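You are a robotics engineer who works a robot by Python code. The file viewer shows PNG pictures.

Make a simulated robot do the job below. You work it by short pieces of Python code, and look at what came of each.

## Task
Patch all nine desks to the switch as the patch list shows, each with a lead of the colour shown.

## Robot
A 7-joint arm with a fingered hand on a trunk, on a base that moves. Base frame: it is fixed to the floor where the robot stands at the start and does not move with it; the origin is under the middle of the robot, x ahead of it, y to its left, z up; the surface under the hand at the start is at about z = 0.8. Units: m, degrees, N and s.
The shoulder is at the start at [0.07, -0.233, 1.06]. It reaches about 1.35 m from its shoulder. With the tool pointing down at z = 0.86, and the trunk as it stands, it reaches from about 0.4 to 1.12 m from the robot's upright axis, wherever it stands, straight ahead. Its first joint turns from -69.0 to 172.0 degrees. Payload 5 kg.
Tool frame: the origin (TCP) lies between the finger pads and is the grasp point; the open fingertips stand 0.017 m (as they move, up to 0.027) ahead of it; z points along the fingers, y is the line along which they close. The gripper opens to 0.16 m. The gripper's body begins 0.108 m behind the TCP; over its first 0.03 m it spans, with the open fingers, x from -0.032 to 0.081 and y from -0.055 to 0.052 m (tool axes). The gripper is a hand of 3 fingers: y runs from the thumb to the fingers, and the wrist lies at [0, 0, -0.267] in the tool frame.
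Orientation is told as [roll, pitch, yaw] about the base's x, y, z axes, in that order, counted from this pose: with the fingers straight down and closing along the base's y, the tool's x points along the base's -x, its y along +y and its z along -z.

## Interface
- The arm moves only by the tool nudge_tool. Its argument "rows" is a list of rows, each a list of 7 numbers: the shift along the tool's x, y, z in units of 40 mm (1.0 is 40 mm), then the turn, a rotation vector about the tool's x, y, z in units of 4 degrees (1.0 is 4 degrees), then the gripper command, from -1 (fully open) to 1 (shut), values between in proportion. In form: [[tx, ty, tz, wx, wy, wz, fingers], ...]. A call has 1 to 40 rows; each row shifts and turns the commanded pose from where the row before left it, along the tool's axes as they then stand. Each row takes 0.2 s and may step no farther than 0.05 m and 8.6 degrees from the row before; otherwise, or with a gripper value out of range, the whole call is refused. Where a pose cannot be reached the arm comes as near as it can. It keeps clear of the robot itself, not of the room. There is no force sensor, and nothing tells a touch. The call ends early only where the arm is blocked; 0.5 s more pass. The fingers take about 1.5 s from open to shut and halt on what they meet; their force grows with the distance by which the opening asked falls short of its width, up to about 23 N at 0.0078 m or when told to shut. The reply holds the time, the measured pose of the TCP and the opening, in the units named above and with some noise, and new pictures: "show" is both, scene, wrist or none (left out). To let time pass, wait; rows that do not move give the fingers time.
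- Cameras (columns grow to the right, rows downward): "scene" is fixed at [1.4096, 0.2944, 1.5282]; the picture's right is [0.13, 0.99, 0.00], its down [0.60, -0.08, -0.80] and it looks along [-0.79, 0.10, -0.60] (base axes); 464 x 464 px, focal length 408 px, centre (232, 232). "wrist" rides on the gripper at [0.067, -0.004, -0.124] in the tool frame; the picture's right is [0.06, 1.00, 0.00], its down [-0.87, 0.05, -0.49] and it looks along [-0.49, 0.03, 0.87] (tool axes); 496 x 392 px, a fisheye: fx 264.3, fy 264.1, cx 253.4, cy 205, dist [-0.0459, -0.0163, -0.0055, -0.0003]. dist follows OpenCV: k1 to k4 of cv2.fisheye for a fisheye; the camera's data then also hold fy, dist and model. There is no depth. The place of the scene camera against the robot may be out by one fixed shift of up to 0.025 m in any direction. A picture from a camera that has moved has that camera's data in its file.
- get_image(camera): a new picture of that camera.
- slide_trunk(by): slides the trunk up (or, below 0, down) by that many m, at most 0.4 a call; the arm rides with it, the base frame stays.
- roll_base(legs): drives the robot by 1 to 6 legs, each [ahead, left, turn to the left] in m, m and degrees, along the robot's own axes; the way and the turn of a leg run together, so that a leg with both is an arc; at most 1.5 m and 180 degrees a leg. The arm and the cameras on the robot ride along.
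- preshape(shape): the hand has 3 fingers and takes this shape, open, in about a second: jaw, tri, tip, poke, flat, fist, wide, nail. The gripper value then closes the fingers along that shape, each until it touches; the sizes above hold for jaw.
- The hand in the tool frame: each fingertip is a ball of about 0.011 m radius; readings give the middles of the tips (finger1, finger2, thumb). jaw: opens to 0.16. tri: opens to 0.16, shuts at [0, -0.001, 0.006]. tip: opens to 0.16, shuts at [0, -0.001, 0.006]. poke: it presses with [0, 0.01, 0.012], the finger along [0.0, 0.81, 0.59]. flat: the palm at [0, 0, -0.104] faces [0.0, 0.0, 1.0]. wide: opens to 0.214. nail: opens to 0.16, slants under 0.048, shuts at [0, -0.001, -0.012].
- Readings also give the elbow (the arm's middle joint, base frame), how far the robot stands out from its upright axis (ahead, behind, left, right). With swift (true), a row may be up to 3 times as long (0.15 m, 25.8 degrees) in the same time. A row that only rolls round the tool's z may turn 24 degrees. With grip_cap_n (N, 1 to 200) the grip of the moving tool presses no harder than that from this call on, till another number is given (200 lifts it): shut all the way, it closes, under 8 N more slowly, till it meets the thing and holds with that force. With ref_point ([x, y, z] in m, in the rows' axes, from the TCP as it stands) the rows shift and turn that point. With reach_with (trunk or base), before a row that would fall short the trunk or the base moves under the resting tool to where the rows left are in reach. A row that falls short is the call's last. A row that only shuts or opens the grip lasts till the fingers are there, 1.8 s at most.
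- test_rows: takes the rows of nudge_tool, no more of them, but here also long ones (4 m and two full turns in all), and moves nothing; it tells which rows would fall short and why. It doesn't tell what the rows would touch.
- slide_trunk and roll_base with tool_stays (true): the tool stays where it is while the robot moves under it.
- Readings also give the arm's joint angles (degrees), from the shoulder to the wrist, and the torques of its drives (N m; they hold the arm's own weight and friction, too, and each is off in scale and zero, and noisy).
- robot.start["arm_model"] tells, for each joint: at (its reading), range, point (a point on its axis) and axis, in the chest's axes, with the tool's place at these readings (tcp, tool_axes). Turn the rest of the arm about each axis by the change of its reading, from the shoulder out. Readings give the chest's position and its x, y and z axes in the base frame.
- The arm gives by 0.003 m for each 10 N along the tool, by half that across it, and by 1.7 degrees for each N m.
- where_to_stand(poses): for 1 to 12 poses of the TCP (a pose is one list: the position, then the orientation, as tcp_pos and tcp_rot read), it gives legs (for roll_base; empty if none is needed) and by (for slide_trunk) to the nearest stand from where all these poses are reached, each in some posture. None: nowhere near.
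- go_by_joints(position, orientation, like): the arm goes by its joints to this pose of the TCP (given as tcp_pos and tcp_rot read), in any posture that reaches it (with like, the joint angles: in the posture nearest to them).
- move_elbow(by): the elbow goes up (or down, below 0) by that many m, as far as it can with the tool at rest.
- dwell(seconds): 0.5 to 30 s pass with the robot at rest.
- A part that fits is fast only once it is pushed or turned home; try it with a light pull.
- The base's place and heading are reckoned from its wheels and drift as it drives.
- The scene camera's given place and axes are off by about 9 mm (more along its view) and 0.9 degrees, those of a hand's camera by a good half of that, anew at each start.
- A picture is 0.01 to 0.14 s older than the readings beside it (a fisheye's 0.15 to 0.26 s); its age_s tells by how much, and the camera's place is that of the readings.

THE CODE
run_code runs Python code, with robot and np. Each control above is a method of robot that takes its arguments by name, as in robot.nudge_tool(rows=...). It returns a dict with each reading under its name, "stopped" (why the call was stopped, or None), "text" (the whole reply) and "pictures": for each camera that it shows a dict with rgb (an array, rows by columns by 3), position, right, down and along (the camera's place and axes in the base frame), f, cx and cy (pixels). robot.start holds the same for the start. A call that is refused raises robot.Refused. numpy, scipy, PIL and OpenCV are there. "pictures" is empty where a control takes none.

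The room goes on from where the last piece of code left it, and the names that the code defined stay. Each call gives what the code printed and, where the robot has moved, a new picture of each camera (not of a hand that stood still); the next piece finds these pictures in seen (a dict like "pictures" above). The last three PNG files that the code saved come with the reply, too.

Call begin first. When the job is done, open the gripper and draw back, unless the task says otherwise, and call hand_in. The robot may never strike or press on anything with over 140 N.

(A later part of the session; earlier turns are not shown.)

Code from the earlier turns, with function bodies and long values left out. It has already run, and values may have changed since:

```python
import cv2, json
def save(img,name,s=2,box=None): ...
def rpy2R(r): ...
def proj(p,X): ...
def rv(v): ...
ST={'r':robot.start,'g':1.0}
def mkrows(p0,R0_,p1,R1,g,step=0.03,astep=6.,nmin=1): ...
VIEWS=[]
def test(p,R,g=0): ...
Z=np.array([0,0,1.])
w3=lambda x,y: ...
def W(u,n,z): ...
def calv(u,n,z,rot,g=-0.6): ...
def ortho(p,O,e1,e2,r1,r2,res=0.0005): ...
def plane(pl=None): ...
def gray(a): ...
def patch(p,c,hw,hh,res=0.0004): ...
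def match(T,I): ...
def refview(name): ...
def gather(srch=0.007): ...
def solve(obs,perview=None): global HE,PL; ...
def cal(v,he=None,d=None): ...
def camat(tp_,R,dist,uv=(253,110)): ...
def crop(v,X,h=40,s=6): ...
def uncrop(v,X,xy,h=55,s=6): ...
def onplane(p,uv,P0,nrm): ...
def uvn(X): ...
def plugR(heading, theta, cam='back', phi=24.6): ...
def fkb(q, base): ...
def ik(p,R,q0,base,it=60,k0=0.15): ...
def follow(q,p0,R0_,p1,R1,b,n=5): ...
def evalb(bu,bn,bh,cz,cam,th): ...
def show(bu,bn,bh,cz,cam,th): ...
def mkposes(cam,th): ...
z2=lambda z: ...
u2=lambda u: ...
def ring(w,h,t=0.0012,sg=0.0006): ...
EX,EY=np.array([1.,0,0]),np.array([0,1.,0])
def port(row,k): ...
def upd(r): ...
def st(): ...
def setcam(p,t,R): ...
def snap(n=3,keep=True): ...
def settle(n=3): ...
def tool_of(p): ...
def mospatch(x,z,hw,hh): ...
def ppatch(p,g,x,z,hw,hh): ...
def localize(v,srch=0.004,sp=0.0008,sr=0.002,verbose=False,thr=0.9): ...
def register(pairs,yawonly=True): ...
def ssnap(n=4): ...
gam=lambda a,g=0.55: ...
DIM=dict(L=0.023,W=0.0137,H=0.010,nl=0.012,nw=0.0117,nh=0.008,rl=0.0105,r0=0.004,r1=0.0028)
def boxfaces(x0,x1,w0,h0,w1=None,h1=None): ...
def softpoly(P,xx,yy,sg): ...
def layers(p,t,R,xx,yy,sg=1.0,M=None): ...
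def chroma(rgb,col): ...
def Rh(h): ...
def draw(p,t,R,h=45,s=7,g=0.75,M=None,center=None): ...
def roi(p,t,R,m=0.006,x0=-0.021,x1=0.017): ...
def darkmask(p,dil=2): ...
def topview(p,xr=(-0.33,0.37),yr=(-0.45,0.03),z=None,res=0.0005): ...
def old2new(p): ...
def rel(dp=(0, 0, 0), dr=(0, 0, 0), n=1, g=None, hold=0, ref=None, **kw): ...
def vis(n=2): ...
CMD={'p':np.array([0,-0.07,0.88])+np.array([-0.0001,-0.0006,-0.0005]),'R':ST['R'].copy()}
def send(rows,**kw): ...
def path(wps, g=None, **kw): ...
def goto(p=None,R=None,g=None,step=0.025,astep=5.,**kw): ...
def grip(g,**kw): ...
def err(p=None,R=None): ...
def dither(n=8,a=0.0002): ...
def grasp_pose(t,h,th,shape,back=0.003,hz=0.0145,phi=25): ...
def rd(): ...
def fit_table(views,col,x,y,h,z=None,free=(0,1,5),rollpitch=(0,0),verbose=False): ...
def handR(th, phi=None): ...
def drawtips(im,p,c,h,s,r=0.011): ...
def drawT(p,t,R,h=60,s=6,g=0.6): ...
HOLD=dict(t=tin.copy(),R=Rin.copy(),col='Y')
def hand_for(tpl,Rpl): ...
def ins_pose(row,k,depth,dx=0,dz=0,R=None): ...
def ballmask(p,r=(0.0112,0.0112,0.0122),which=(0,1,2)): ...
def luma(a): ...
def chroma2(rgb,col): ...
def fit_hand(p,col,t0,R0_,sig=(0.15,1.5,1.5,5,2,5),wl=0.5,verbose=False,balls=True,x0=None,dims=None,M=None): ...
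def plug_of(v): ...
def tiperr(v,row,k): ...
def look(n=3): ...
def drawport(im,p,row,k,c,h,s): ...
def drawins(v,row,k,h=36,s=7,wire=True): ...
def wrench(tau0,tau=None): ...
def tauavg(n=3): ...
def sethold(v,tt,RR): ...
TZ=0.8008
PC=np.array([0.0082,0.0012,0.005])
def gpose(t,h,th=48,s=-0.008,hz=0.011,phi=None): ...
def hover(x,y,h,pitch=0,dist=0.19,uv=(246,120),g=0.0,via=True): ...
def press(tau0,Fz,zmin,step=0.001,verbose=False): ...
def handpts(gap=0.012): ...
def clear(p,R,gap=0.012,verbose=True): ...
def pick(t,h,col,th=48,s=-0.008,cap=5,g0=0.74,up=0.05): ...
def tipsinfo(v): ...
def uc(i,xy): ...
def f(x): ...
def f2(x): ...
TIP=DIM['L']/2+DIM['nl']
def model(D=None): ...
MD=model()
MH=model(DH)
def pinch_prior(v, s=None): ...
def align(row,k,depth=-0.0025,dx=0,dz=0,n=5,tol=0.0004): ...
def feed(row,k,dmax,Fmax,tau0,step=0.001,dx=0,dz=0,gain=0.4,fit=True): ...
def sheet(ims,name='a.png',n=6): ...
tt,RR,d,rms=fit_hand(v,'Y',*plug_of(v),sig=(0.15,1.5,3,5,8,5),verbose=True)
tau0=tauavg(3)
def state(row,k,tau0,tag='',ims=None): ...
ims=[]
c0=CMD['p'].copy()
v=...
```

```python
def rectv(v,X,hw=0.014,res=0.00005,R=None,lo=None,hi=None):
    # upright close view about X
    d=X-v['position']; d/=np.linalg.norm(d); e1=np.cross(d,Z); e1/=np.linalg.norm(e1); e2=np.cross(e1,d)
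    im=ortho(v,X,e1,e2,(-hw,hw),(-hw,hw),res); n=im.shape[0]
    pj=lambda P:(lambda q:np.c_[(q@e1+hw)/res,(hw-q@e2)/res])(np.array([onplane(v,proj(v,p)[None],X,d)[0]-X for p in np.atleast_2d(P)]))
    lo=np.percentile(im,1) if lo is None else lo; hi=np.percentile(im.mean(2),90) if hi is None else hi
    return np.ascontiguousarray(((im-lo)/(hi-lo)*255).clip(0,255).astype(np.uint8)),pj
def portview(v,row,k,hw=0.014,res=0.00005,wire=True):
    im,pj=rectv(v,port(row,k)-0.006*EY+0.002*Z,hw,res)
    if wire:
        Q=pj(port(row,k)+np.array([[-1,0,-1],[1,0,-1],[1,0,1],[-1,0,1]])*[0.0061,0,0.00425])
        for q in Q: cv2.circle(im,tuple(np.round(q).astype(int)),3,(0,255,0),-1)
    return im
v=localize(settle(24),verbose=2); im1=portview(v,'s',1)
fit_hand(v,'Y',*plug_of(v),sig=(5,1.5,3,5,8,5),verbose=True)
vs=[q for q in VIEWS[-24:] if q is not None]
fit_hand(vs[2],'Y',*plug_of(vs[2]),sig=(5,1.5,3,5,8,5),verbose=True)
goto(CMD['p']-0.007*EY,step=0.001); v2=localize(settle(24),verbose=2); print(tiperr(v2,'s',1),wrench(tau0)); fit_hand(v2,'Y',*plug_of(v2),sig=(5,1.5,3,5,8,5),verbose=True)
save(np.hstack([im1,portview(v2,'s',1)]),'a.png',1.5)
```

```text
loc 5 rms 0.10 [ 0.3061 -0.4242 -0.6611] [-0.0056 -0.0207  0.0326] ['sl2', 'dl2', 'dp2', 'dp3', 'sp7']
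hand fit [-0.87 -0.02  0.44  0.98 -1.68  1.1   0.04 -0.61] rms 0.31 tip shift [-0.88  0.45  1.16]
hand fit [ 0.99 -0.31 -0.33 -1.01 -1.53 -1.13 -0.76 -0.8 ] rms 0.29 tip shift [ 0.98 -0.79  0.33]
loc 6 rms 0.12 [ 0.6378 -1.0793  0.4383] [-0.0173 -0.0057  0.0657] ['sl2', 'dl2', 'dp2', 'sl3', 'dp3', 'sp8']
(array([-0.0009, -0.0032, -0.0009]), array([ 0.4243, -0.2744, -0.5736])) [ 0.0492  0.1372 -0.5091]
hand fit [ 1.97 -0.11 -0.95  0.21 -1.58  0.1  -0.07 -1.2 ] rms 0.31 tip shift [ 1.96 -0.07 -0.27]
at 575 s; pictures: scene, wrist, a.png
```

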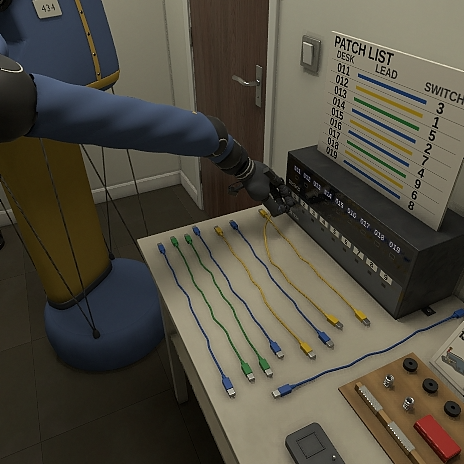

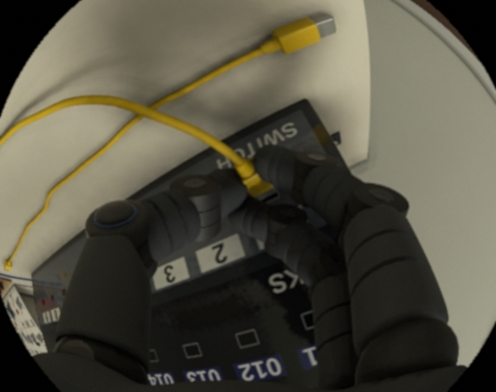

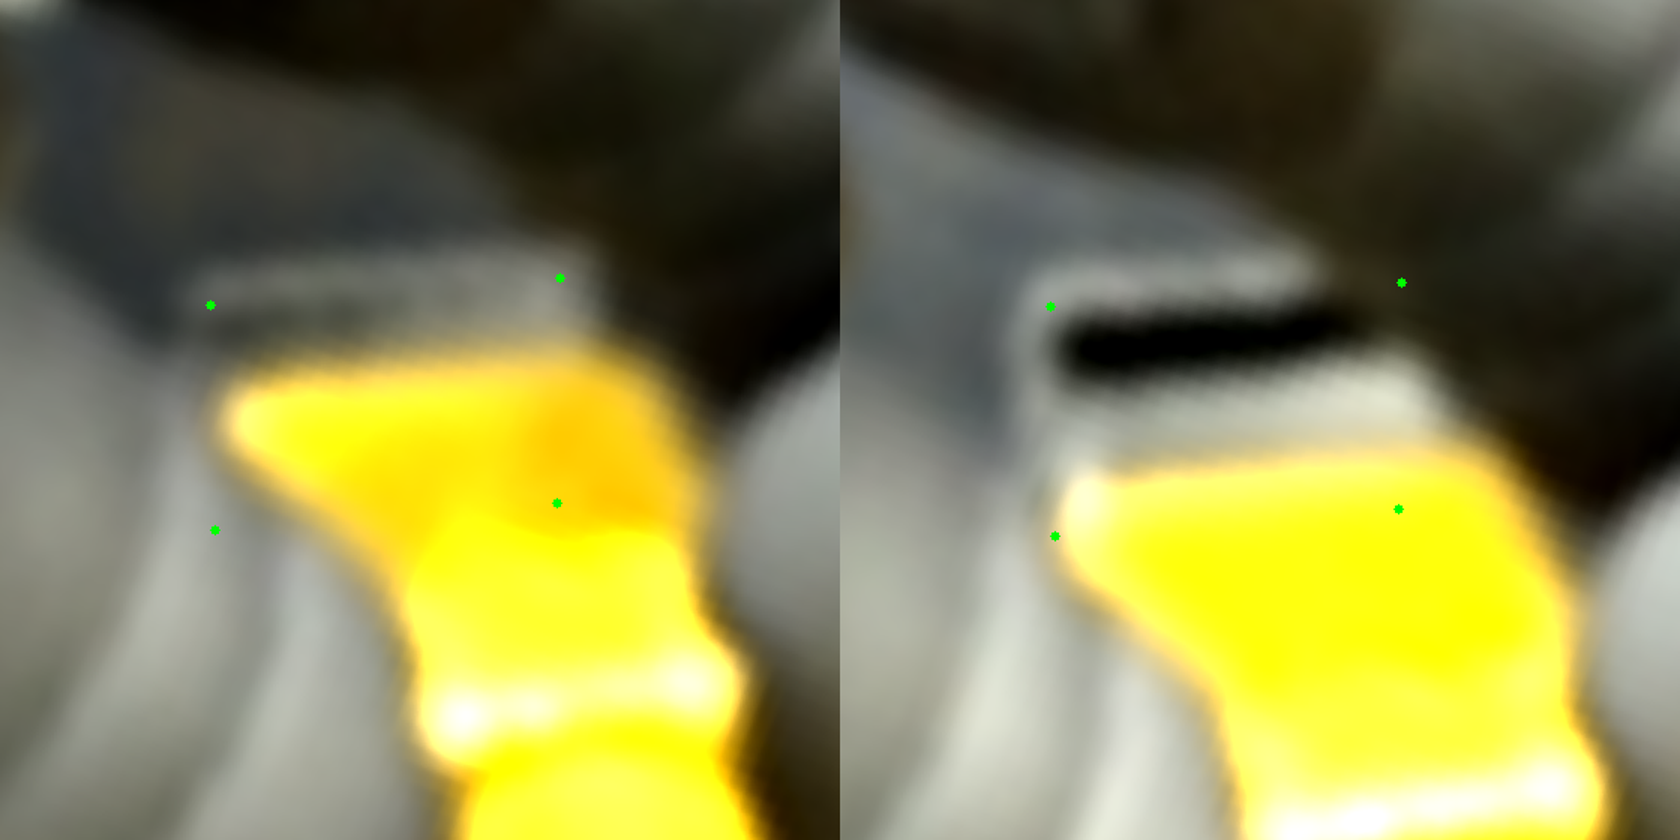

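```python
tp,tR=tool_of(v)
for nm,X,r_ in handpts(0.0): 
    y=(tp+tR@np.array(X))[1]+r_
    if y>-0.02: print(nm,np.round(X,3),'%.1f'%(y*1000))
print([(tp+tR@T)[1]*1000+11 for T in v['tips']], HOLD['R'][:,0])
for q in VIEWS[-26:]: 
    print(np.round(q['tips'][1]*1000,1),end=' ')
s=ssnap(8); save(draw(s,port('s',1),None,30,14,0.6),'a.png',1)
```

```text
ball [0.015 0.011 0.006] -18.6
nail [0.01  0.013 0.018] -16.7
ball [-0.015  0.011  0.006] 0.5
nail [-0.02   0.013  0.018] 2.4
nail [-0.01   0.013  0.018] -4.0
dip [-0.015  0.027 -0.013] -3.3
pip [-0.015  0.056 -0.049] -13.1
tball [ 0.    -0.011  0.005] -17.4
tnail [-0.006 -0.015  0.018] -17.6
[np.float64(-17.641236851158162), np.float64(-5.787980698688759), np.float64(-17.447606380583537)] [-0.644   0.3894  0.6585]
[-14.9   1.5   4. ] [-14.9   1.5   4. ] [-14.7  -0.5   4.9] [-14.7  -0.5   4.9] [-15.1   0.8   4. ] [-14.9   0.8   5.5] [-14.9   0.8   5.5] [-15.    1.3   4.1] [-15.    1.3   4.1] [-14.8  -0.2   3.4] [-14.8  -0.2   3.4] [-14.8  -0.2   3.4] [-14.8  -0.2   3.4] [-14.8  -0.2   3.4] [-14.8  -0.2   3.4] [-14.8  -0.2   3.4] [-14.8  -0.2   3.4] [-14.8  -0.2   3.4] [-14.8  -0.2   3.4] [-14.8  -0.2   3.4] [-14.8  -0.2   3.4] [-14.8  -0.2   3.4] [-14.8  -0.2   3.4] [-14.8  -0.2   3.4] [-14.8  -0.2   3.4] [-14.6   1.5   3.9]
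at 575 s; pictures: a.png
```

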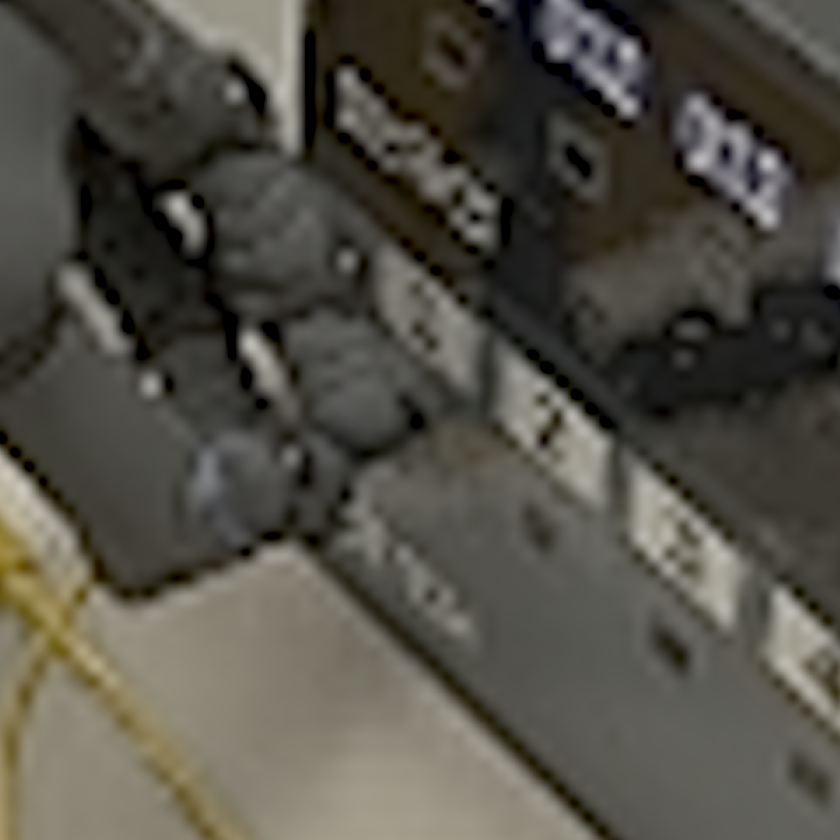

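```python
grip(1,grip_cap_n=200); v=look(6); tt,RR,d,rms=fit_hand(v,'Y',*plug_of(v),sig=(0.15,1.5,3,5,8,5),verbose=True); sethold(v,tt,RR); tipsinfo(v)
ST['bias']=np.array([-0.001,-0.0015,-0.0005])
v=align('s',1,dx=-0.0003,dz=0.0006); tau0=tauavg(3)
v,e,F,ims=feed('s',1,0.008,20,tau0,dx=-0.0003,dz=0.0006,step=0.0012); sheet(ims); tipsinfo(v)
v=localize(settle(12)); save(portview(v,'s',1),'b.png',1.3)
```

```text
hand fit [ 0.01  0.33  0.13 -0.07 -1.48  0.4  -0.05 -1.31] rms 0.32 tip shift [-0.    0.5   0.76]
tips in plug frame [[-7.8, 11.8, 1.2], [5.4, -13.2, 15.7], [-7.5, -16.7, 2.8]] gap 0.0002
aligned 6 [-0.25  0.09 -0.18] [ 0.6 -0.2 -0.7]
tip [-0.6 -2.4  0.4] F [ 0.2  0.2 -0.1] inhand [-0.2 -0.1 -0.6  0.3 -0.4] tipfit [-0.3 -2.4  0.2]
tip [ 0.2 -1.8  0.7] F [ 0.1  1.1 -1.2] inhand [-0.2 -0.   0.7  0.6 -0.8] tipfit [ 0.8 -1.8  0.4]
tip [ 0.2 -0.4  1. ] F [-0.   0.3 -0.3] inhand [-0.2 -0.1 -0.5  0.2 -0.6] tipfit [ 0.7 -0.4  0.8]
tip [0.1 0.5 0.2] F [0.7 0.5 0. ] inhand [-0.1 -0.1 -0.3  0.   0.3] tipfit [0.1 0.5 0.1]
tip [-0.9  1.6  0.8] F [-0.   1.8 -0.8] inhand [-0.5 -0.2  0.3  0.1 -0.2] tipfit [-0.4  1.6  0.6]
tip [0.2 2.6 0.7] F [1.4 3.6 0.6] inhand [-0.4  0.  -0.5 -0.5  1. ] tipfit [0.1 2.6 1. ]
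tip [0.2 2.9 0.4] F [ 1.   7.3 -0.6] inhand [-0.5 -0.  -1.1 -0.6  0.8] tipfit [0.4 2.9 0.6]
tip [0.2 3.  1.1] F [ 0.9  7.7 -0.8] inhand [-0.6 -0.2 -1.1  0.4  0.5] tipfit [0.6 3.  0.7]
tip [0.6 4.3 0.6] F [ 1.8  8.3 -0.6] inhand [-0.5 -0.1 -2.  -0.3  1.1] tipfit [0.6 4.3 0.6]
tip [0.5 5.6 1.1] F [2.1 6.8 0.2] inhand [-0.5 -0.3 -1.8  0.8  1.1] tipfit [0.5 5.6 0.4]
tip [0.4 6.6 1. ] F [ 2.   8.3 -0.6] inhand [-0.5 -0.4 -2.6  0.5  1.1] tipfit [0.4 6.6 0.4]
tip [0.3 7.2 0.5] F [ 0.9  9.3 -0.5] inhand [-0.6 -0.3 -2.  -0.1  0.7] tipfit [0.6 7.2 0.2]
tip [0.5 7.6 0.7] F [ 2.6 11.2 -0.2] inhand [-0.6 -0.5 -2.4  0.1  1.2] tipfit [0.6 7.6 0.2]
tip [ 0.6  8.9 -0. ] F [ 2.8 13.5 -1.7] inhand [-0.7 -0.5 -2.  -1.4  1.7] tipfit [0.6 8.8 0. ]
tips in plug frame [[-7.4, 11.1, 0.2], [4.7, -15.3, 15.3], [-7.9, -14.9, 3.4]] gap 0.0002
at 599 s; pictures: scene, wrist, a.png, b.png
```

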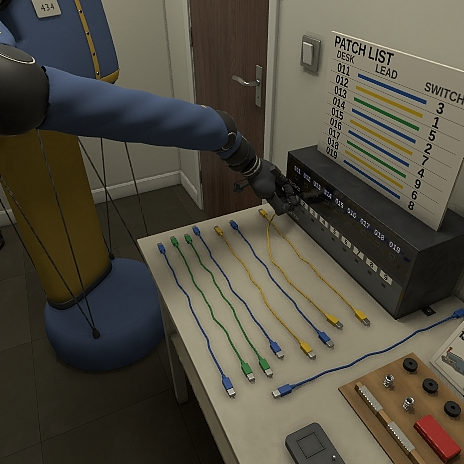

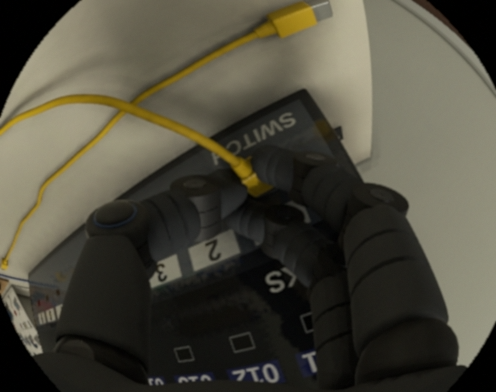

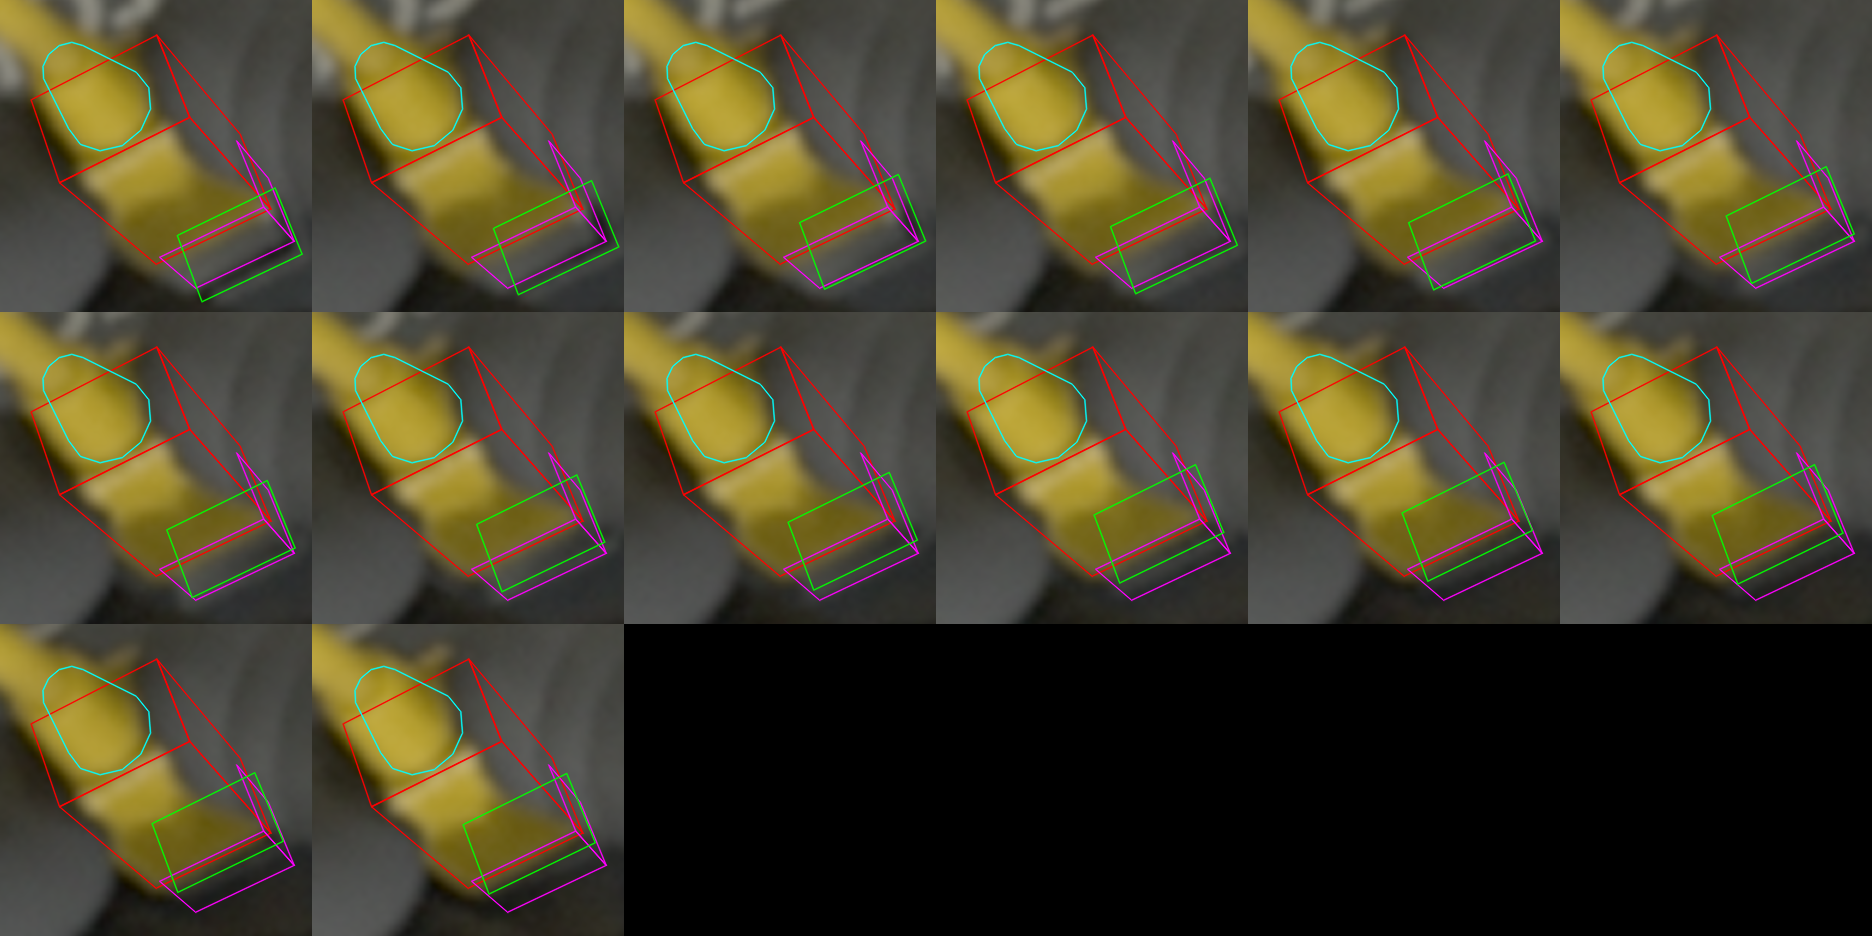

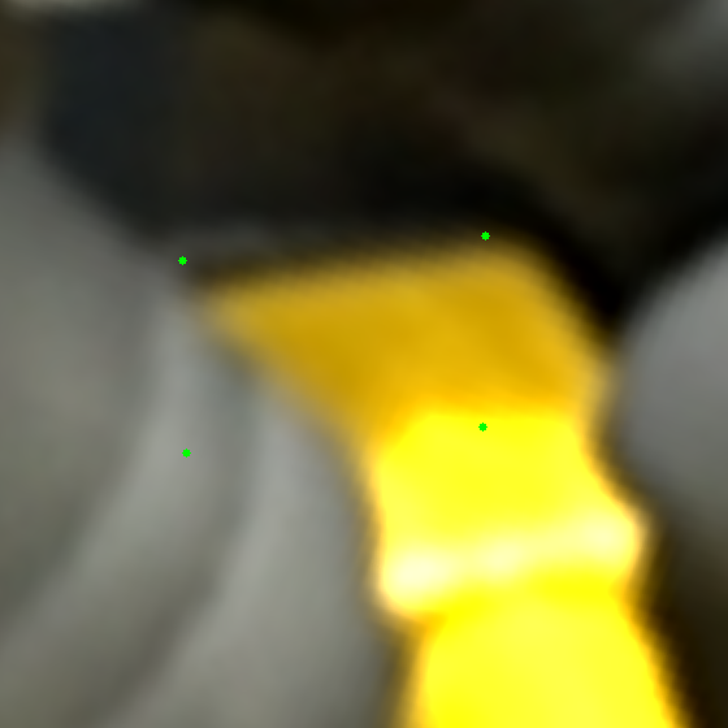

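```python
v,e,F,ims=feed('s',1,0.0145,30,tau0,step=0.0012); sheet(ims); tipsinfo(v)
v=localize(settle(12)); save(portview(v,'s',1),'b.png',1.3)
```

```text
tip [0.6 8.9 0. ] F [ 2.9 14.1 -2. ] inhand [-0.7 -0.5 -1.4 -1.4  1.6] tipfit [0.6 8.9 0.1]
tip [ 0.7  9.  -0.1] F [ 3.3 15.6 -2.3] inhand [-0.8 -0.4 -0.3 -1.1  1.3] tipfit [0.9 9.  0. ]
tip [ 0.7  9.1 -0.1] F [ 3.3 15.6 -2.2] inhand [-0.8 -0.5 -0.6 -1.1  1.4] tipfit [ 0.9  9.1 -0.1]
tip [ 0.5  9.3 -0. ] F [ 2.7 18.2 -0.8] inhand [-0.7 -0.4 -0.5 -1.4  1.7] tipfit [0.5 9.2 0.2]
tip [ 0.5  9.3 -0. ] F [ 3.3 21.2 -1.2] inhand [-0.7 -0.4 -0.5 -1.5  1.5] tipfit [0.6 9.2 0.2]
tip [ 0.5  9.4 -0.1] F [ 4.9 24.2 -2.1] inhand [-0.7 -0.4 -0.1 -1.7  1.4] tipfit [0.6 9.4 0.3]
tip [ 0.4  9.7 -0.2] F [ 4.3 27.  -2.2] inhand [-0.9 -0.5 -1.1 -2.   1.8] tipfit [0.5 9.7 0.2]
tip [ 0.  10.2 -0.2] F [ 5.  28.7 -1.8] inhand [-0.9 -0.4 -0.  -1.2  0.9] tipfit [ 0.6 10.2 -0.1]
tip [-0.1 10.2 -0.2] F [ 4.8 30.8 -2.7] inhand [-0.9 -0.4  0.5 -0.9  1.1] tipfit [ 0.4 10.2 -0.2]
tips in plug frame [[-8.1, 11.8, 0.3], [2.3, -17.5, 15.4], [-8.7, -17.0, 2.1]] gap 0.0002
at 609 s; pictures: scene, wrist, a.png, b.png
```

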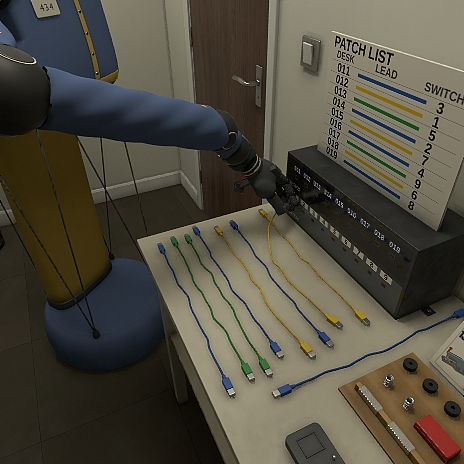

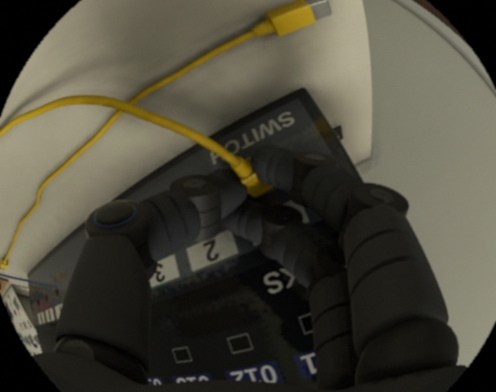

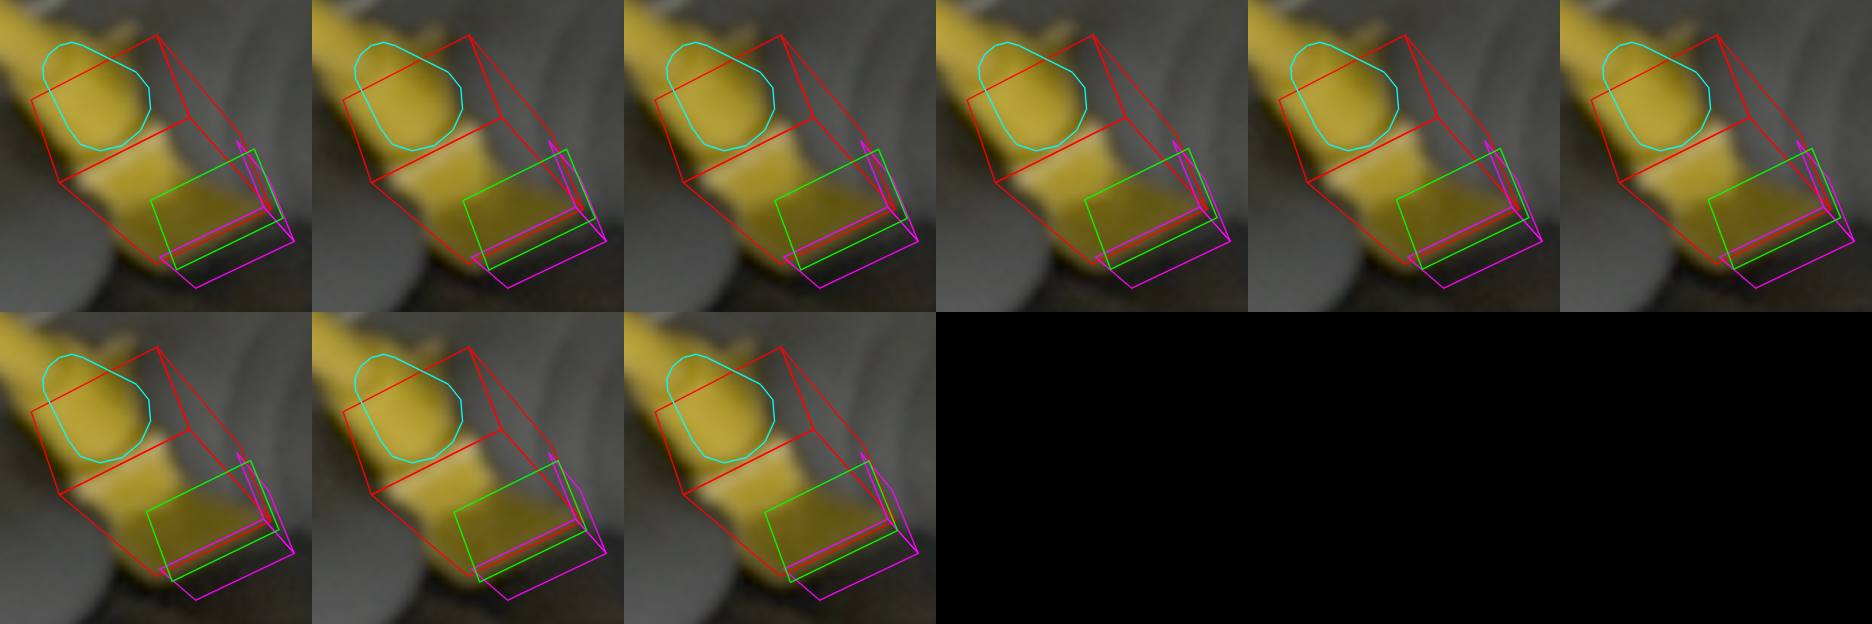

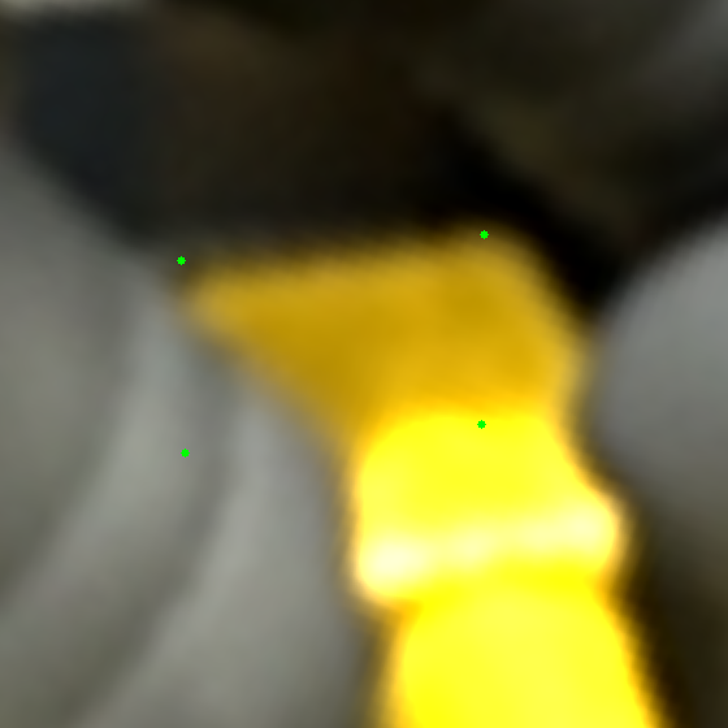

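```python
def unload(tau0,tol=2.0,k=0.00035,n=10):
    for i in range(n):
        F=wrench(tau0,tauavg(2))
        if np.linalg.norm(F)<tol: break
        dp=-k*F; dp*=min(1,0.004/np.linalg.norm(dp)); goto(CMD['p']+dp,step=0.001)
    print('unloaded',np.round(F,1),i)
unload(tau0); v=look(); print(tiperr(v,'s',1))
grip(0.85); grip(0.72); goto(CMD['p']+[0,-0.008,0.012],step=0.003); goto(CMD['p']+[0,-0.015,0.035],step=0.008)
def inspect(row,k,col,pitch=-8,back=0.045,up=0.05,g=0.3,name='a.png'):
    goto(port(row,k)+[0,-back,up],[0,pitch,90],g=g); v=look(6)
    t0=port(row,k)-(DIM['L']/2+0.001)*EY
    tt,RR,d,rms=fit_hand(v,col,t0,Rh(90),sig=(4,0.5,0.1,2,1,3),balls=True,M=MD,verbose=True)
    gap=-(tt[1]+DIM['L']/2); print(row,k,'nf',v['nf'],'gap mm %.1f'%(gap*1000))
    im=ortho(v,Z*(port(row,k)[2]+0.0049)+port(row,k)[0]*EX,EX,EY,(-0.025,0.025),(-0.045,0.01),0.0001); im=np.ascontiguousarray(gam(im,0.55).astype(np.uint8))
    for yy in(0,-0.0235): cv2.line(im,(0,int((0.01-yy)/0.0001)),(120,int((0.01-yy)/0.0001)),(255,0,0),1); cv2.line(im,(380,int((0.01-yy)/0.0001)),(500,int((0.01-yy)/0.0001)),(255,0,0),1)
    if name: save(np.hstack([im,cv2.resize(draw(v,tt,RR,40,6,0.6),(550,550))]),name,1)
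    return v,gap,im
clear(port('s',1)+[0,-0.045,0.05],rpy2R([0,-8,90]),0.056)
v,gap,im=inspect('s',1,'Y')
```

```text
unloaded [ 0.  -1.4 -0.3] 4
(array([0.0002, 0.0089, 0.0007]), array([ 0.5435, -0.0068, -0.5363]))
box clearance 18.3 mm (ball)
hand fit [-2.3  -0.54  0.01 -0.37 -0.02  0.92  0.42 -0.01] rms 0.13 tip shift [-2.31 -0.14  0.02]
s 1 nf 8 gap mm 3.3
at 627 s; pictures: scene, wrist, a.png
```

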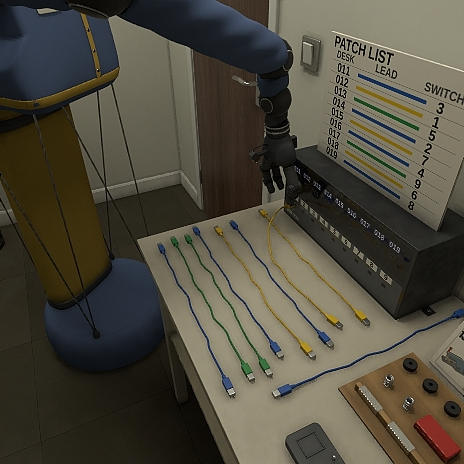

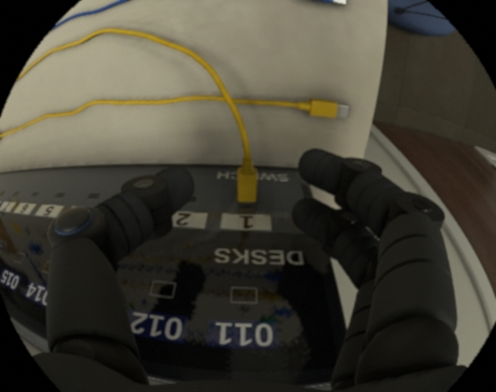

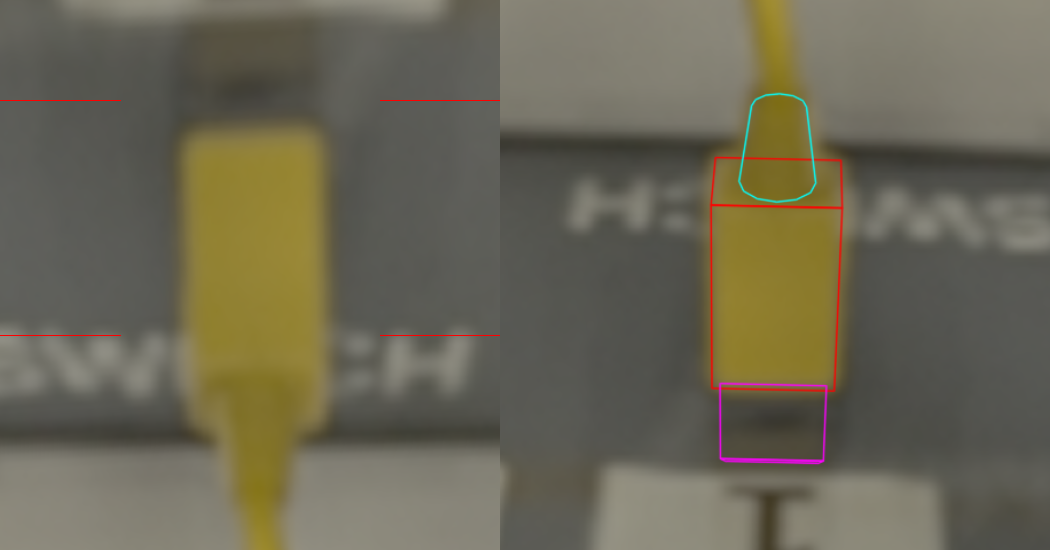

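```python
def home_pose(row,k,gap,s=-0.017,th=44,dz=0.0005,phi=32):
    R=Rh(90)@handR(th,phi); c=port(row,k)+np.array([0,-gap-DIM['L']/2+s,dz]); return c-R@PC,R
def servo(p,R,n=3,tol=0.0006):
    for i in range(n):
        v=look(2); tp,tR=tool_of(v); e=tp-p
        if np.abs(e).max()<tol: break
        goto(CMD['p']-0.7*e,step=0.001)
    print('servo',v['nf'],np.round(e*1000,1)); return v
ph,Rh_=home_pose('s',1,gap); clear(ph,Rh_,0.021)
goto(ph+[0,-0.01,0.035],Rh_,g=0.74); goto(ph+[0,0,0.012],step=0.005); v=servo(ph+[0,0,0.012],Rh_); goto(CMD['p']-0.012*Z,step=0.003); v=servo(ph,Rh_,2); tau0=tauavg(3)
tpl=port('s',1)-(DIM['L']/2+gap)*EY; ims=[draw(v,tpl,Rh(90),30,6,0.6,M=MH)]
grip(1,grip_cap_n=200); v=look(); ims.append(draw(v,tpl,Rh(90),30,6,0.6,M=MH)); tp0,tR0=tool_of(v); print(np.round(wrench(tau0),1),np.round((v['tips']@tR0.T+tp0-tpl)@Rh(90)*1000,1).tolist())
for i in range(16):
    goto(CMD['p']+0.0012*EY,step=0.0006); v=look(2); tp,tR=tool_of(v); F=wrench(tau0)
    print('adv',np.round((tp-tp0)*1000,1),'F',np.round(F,1),np.round(v['tips'][[0,2],1]*1000,1)); ims.append(draw(v,tpl,Rh(90),30,6,0.6,M=MH))
    if F[1]>26 or tp[1]-tp0[1]>gap+0.005: break
sheet(ims)
```

```text
box clearance -1.4 mm (ball)
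servo 9 [-0.1 -1.2 -1. ]
servo 7 [-1.1 -1.3  1.6]
[ 3.7 -7.9 -2.6] [[-15.3, 13.9, 0.8], [3.6, -1.4, 19.1], [-17.3, -18.3, -0.6]]
adv [1.6 0.9 0.2] F [ 1.7 -8.6 -3. ] [  7.5 -15.9]
adv [1.7 1.1 0.2] F [ 2.3 -6.  -3.8] [  7.5 -15.9]
adv [1.5 1.4 0.3] F [ 1.7 -3.9 -3.1] [  7.5 -15.9]
adv [1.6 1.8 0.2] F [ 2.5 -1.2 -3.4] [  7.5 -15.9]
adv [1.7 2.1 0.3] F [ 3.9  2.4 -4.8] [  7.5 -15.9]
adv [1.5 2.2 0.1] F [ 2.7  3.7 -6.5] [  7.5 -15.9]
adv [1.4 2.6 0. ] F [ 4.2  7.8 -6.7] [  7.5 -15.9]
adv [1.4 2.8 0.1] F [ 4.4  8.2 -5.6] [  7.5 -15.9]
adv [1.4 3.  0.2] F [ 5.6 11.7 -6.2] [  7.5 -15.9]
adv [1.8 4.9 0.2] F [ 1.9 12.1 -3.8] [  7.5 -15.9]
adv [1.6 5.  0.2] F [ 2.  12.6 -3.8] [  7.5 -15.9]
adv [1.5 5.  0.3] F [ 2.1 13.4 -4.3] [  7.5 -15.9]
adv [1.7 5.4 0.1] F [ 4.5 17.6 -6.4] [  8.  -17.2]
adv [1.6 5.6 0.1] F [ 4.5 19.5 -4.9] [  8.  -17.2]
adv [ 2.8  6.5 -2.7] F [ 2.1 20.7 -0.9] [ 10.3 -15.1]
adv [ 1.8 11.5 -2.9] F [ 2.6 11.5  3.4] [ 10.4 -14.7]
at 660 s; pictures: scene, wrist
```

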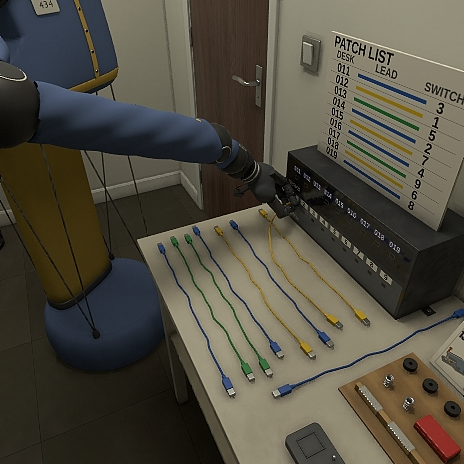

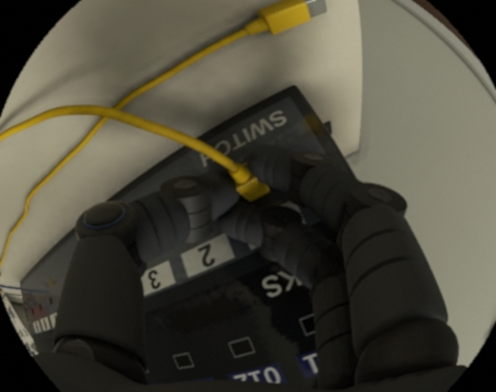

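```python
sheet(ims,'b.png')
unload(tau0); grip(0.85); goto(CMD['p']+[0,-0.008,0.0],step=0.003); grip(0.74); goto(CMD['p']+[0,-0.008,0.012],step=0.003); goto(CMD['p']+[0,-0.015,0.035],step=0.008)
v,gap,im=inspect('s',1,'Y')
```

```text
unloaded [-1.2  1.6 -0.1] 1
hand fit [ 0.4  -0.17  0.02  0.66 -0.42  0.1   0.18 -0.02] rms 0.15 tip shift [ 0.4  -0.13  0.2 ]
s 1 nf 8 gap mm 0.6
at 672 s; pictures: scene, wrist, a.png
```

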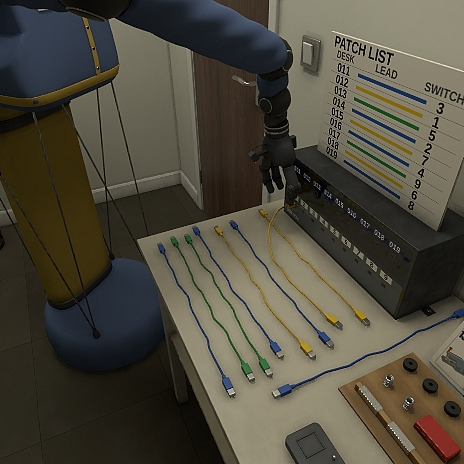

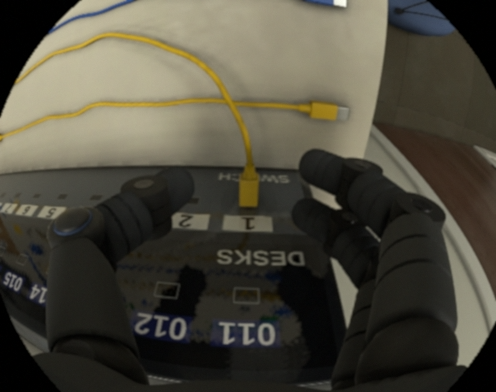

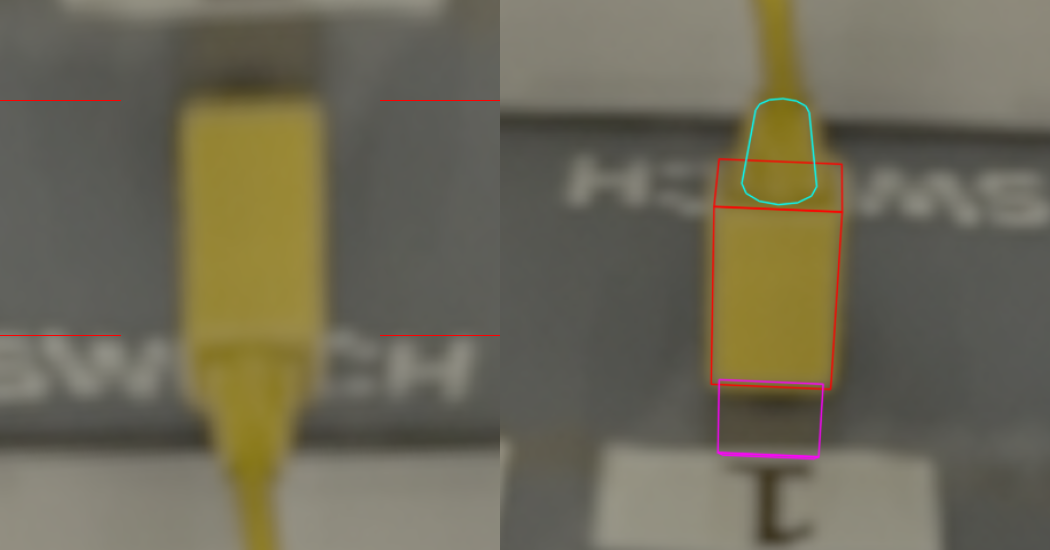

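```python
def heading_of(R):
    a=-R[:,0]+R[:,2]; return np.degrees(np.arctan2(R[1,1],R[0,1]))-90
def wrap(h): return (h+70)%360-70
def transit(p,R,zs=0.95,g=None,ymax=-0.16):
    R=np.array(R,float); R=rpy2R(R) if R.shape==(3,) else R; p=np.array(p,float)
    a=CMD['p'].copy(); a[2]=max(a[2],zs); b=p.copy(); b[2]=max(b[2],zs)
    h0,h1=wrap(heading_of(CMD['R'])),wrap(heading_of(R)); wp=[(a,None)]
    a2=a.copy(); a2[1]=min(a[1],ymax); b2=b.copy(); b2[1]=min(b[1],ymax); wp.append((a2,None))
    if abs(h1-h0)>100: wp.append(((a2+b2)/2,rpy2R([0,-20,(h0+h1)/2])))
    wp+=[(b2,R),(b,R),(p,R,0.015)]
    path([w for w in wp],g=g)
    if ST['bad']: raise RuntimeError('transit fell short')
def locate(col,x,y,h,go=True,up=0.045,zs=0.93,th=3):
    R=Rh(h)@handR(th,8); p=np.array([x,y,TZ+0.018+up])+0.012*Rh(h)[:,0]
    if go: transit(p,R,zs=zs,g=0.35)
    else: goto(p,R,g=0.35)
    v=look(4); t,Rp,h,rms=fit_table([v],col,x,y,h,verbose=True); return t,wrap(h),v,draw(v,t,Rp,40,6)
PL_={}
goto(CMD['p']+[0,-0.05,0.05])
t,h,v,im1=locate('Y',-0.2246,-0.2199,180); PL_['L5a']=(t,h)
t,h,v,im2=locate('B',-0.2314,-0.1697,181,go=False); PL_['L6a']=(t,h); st()
save(np.hstack([im1,im2]),'a.png',1)
```

```text
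plug Y [-0.2235 -0.2197  0.8057] h -179.9 rms 0.047 rp [0. 0.]
plug B [-0.2315 -0.1681  0.8057] h 180.0 rms 0.041 rp [0. 0.]
t 681.3 pos [-0.2411 -0.1676  0.8644] rot [  2.4  -2.9 172.3] gap 0.0537 q [  95   18 -124  104  -57    0  -51] elb [-0.06 -0.47  1.46]
at 681 s; pictures: scene, wrist, a.png
```

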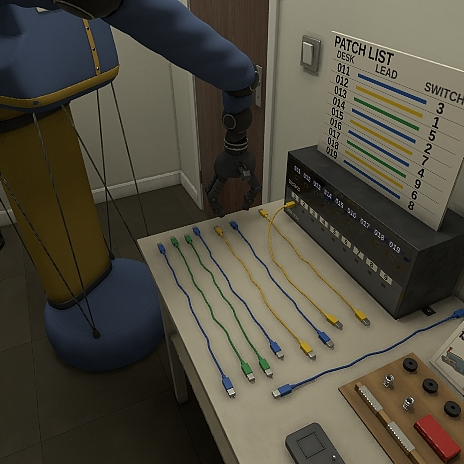

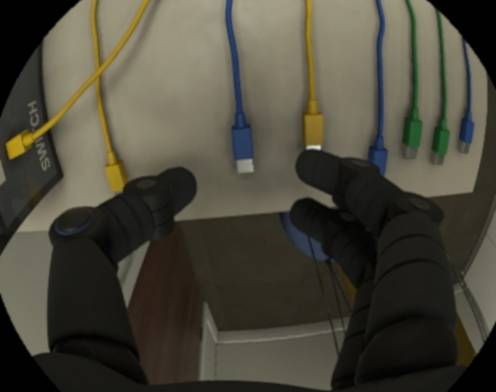

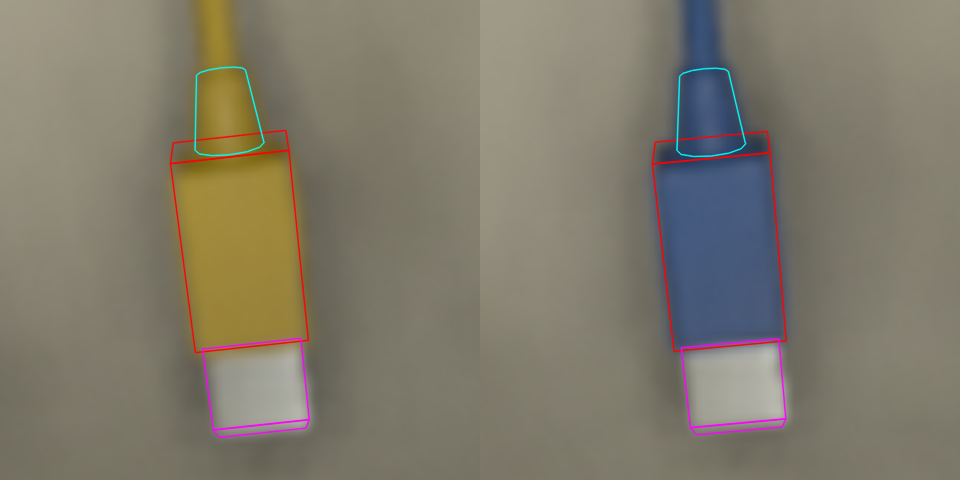

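```python
def fitH(v,sig=(0.15,1.5,3,5,6,5),verbose=True,t0=None,R0_=None):
    if t0 is None: t0,R0_=plug_of(v)
    return fit_hand(v,HOLD['col'],t0,R0_,sig=sig,verbose=verbose)
def pick(t,h,col,th=44,s=-0.007,cap=5,g0=0.74,up=0.045):
    pg,Rg=gpose(t,h,th,s); 
    if clear(pg,Rg,0.021,False)<0.002: raise RuntimeError('too near the box')
    goto(pg+up*Z,Rg,g=g0); goto(pg+0.012*Z,Rg,step=0.008); tau0=tauavg(2); v=snap()
    t1,R1,d,rms=fit_hand(v,col,t,Rh(h),sig=(0.15,2,1,1,1,2),verbose=True); im1=draw(v,t1,R1,36,6,M=MH)
    lat=np.clip(d[1],-2.5,2.5)/1000; pg,Rg=gpose(t+Rh(h)[:,1]*lat,h,th,s); pg[:2]-=0.5*np.clip(tool_of(v)[0]-CMD['p'],-0.003,0.003)[:2]
    goto(pg+0.006*Z,Rg,step=0.003); upd(robot.dwell(seconds=0.5)); F=press(tau0,4,pg[2]-0.003); z1=(ST['p'][2]-pg[2])*1000
    grip(0.84); upd(robot.dwell(seconds=0.5)); F=press(tau0,9,pg[2]-0.005); z2=(ST['p'][2]-pg[2])*1000; print('touch %.1f pressed %.1f'%(z1,z2),np.round(F,1))
    if z2>5.5: 
        v=snap(); save(np.hstack([im1,draw(v,t1,R1,36,6,M=MH)]),'a.png',1); raise RuntimeError('stopped too high')
    grip(1,grip_cap_n=cap); v=settle(); HOLD['col']=col
    tt,RR,d,rms=fitH(v,(0.3,3,1.5,5,2,5),True,t1,Rh(h)); sethold(v,tt,RR)
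    goto(CMD['p']+0.008*Z,step=0.002); goto(CMD['p']+0.02*Z,step=0.005); v=settle()
    tt,RR,d,rms=fitH(v,(0.15,1.5,1.5,6,3,5)); sethold(v,tt,RR); tipsinfo(v)
    if np.linalg.norm(v['tips'][0]-v['tips'][2])<0.027: raise RuntimeError('nothing held')
    return [im1,draw(v,tt,RR,36,6,M=MH)]
def anvil(ta,ha,hp=0.0015,ztop=None,fwd=0.003):
    ztop=TZ+DIM['H'] if ztop is None else ztop
    tA=np.array([ta[0],ta[1],ztop+DIM['H']/2])+fwd*Rh(ha)[:,0]; pA,RA=hand_for(tA,Rh(ha))
    m=(np.array(ST['r']['fingertips'])[[0,2]].mean(0)-HOLD['t'])@HOLD['R']; slide=m[2]-hp
    goto(pA+0.02*Z,RA,step=0.008,astep=3); goto(pA+0.004*Z,RA,step=0.004); tau0=tauavg(2); v=snap(); e=tool_of(v)[0]-(pA+0.004*Z)
    goto(CMD['p']-0.6*e*[1,1,0]); ims=[]; z0=None; grip(1,grip_cap_n=3)
    for i in range(16):
        goto(CMD['p']-0.001*Z,step=0.0004); v=settle(1); F=wrench(tau0); z=tool_of(v)[0][2]-pA[2]
        print('(%.1f %.1f %.1f)'%(z*1000,F[2],np.linalg.norm(v['tips'][0]-v['tips'][2])*1000),end=' ')
        if z<-slide+0.0012 or -F[2]>11: break
    print(); grip(1,grip_cap_n=12); v=settle(); tp,tR=tool_of(v); t0,R0_=plug_of(v); t0[2]=tA[2]+0.0005
    sethold(v,t0,R0_); ims.append(draw(v,t0,R0_,36,6,M=MH))
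    goto(CMD['p']+0.006*Z,step=0.002); goto(CMD['p']+0.02*Z,step=0.005); grip(1,grip_cap_n=200); v=settle()
    tt,RR,d,rms=fitH(v,(0.15,1.5,2,5,4,5)); sethold(v,tt,RR); tipsinfo(v); ims+=[draw(v,tt,RR,36,6,M=MH),draw(v,tt,None,36,6)]
    return ims
def sheet(ims,name='a.png',n=None):
    ims=list(ims); w=ims[0].shape[1]; n=n or min(len(ims),1950//w); ims=ims[-3*n:]
    while len(ims)%n: ims.append(np.zeros_like(ims[0]))
    save(np.vstack([np.hstack(ims[i:i+n]) for i in range(0,len(ims),n)]),name,1)
ims=pick(*PL_['L6a'],'B'); ims+=anvil(*PL_['L5a']); sheet(ims)
```

```text
hand fit [-0.08  1.46  0.13 -0.14 -0.53  0.24  2.17 -1.41] rms 0.27 tip shift [-0.08  1.57  0.35]
touch 6.4 pressed 3.8 [  1.1  -1.  -13.2]
hand fit [-0.16 -1.99 -0.79 -0.45 -0.01  1.51  2.77 -1.82] rms 0.35 tip shift [-0.17 -1.35 -0.79]
hand fit [-0.02 -1.02 -1.15 -1.39 -2.07 -3.91 -0.03 -1.61] rms 0.37 tip shift [-0.09 -2.68 -0.25]
tips in plug frame [[-7.3, 16.9, 8.2], [11.8, -3.3, 24.5], [-7.4, -17.3, 9.5]] gap 0.0053
(3.3 -0.4 34.2) (3.0 -0.4 34.2) (3.4 0.4 34.2) (0.8 -1.2 34.2) (1.5 -0.8 34.2) (1.0 -3.2 34.2) (0.7 -3.5 34.2) (-0.2 -4.2 34.2) (-1.9 -3.6 34.2) (-5.3 -0.4 31.7) (-6.1 -2.1 30.2) (-5.6 -4.8 30.4) (-5.7 -7.8 30.4) (-4.8 -9.3 30.4) (-4.8 -11.2 30.4) 
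hand fit [ 0.01  0.03  1.07 -6.39  2.26 -1.62 -0.64 -5.84] rms 0.39 tip shift [-0.02 -0.72  0.14]
tips in plug frame [[-8.3, 12.9, 3.6], [8.8, -8.5, 16.2], [-6.0, -13.4, 4.4]] gap 0.0016
at 733 s; pictures: scene, wrist, a.png
```

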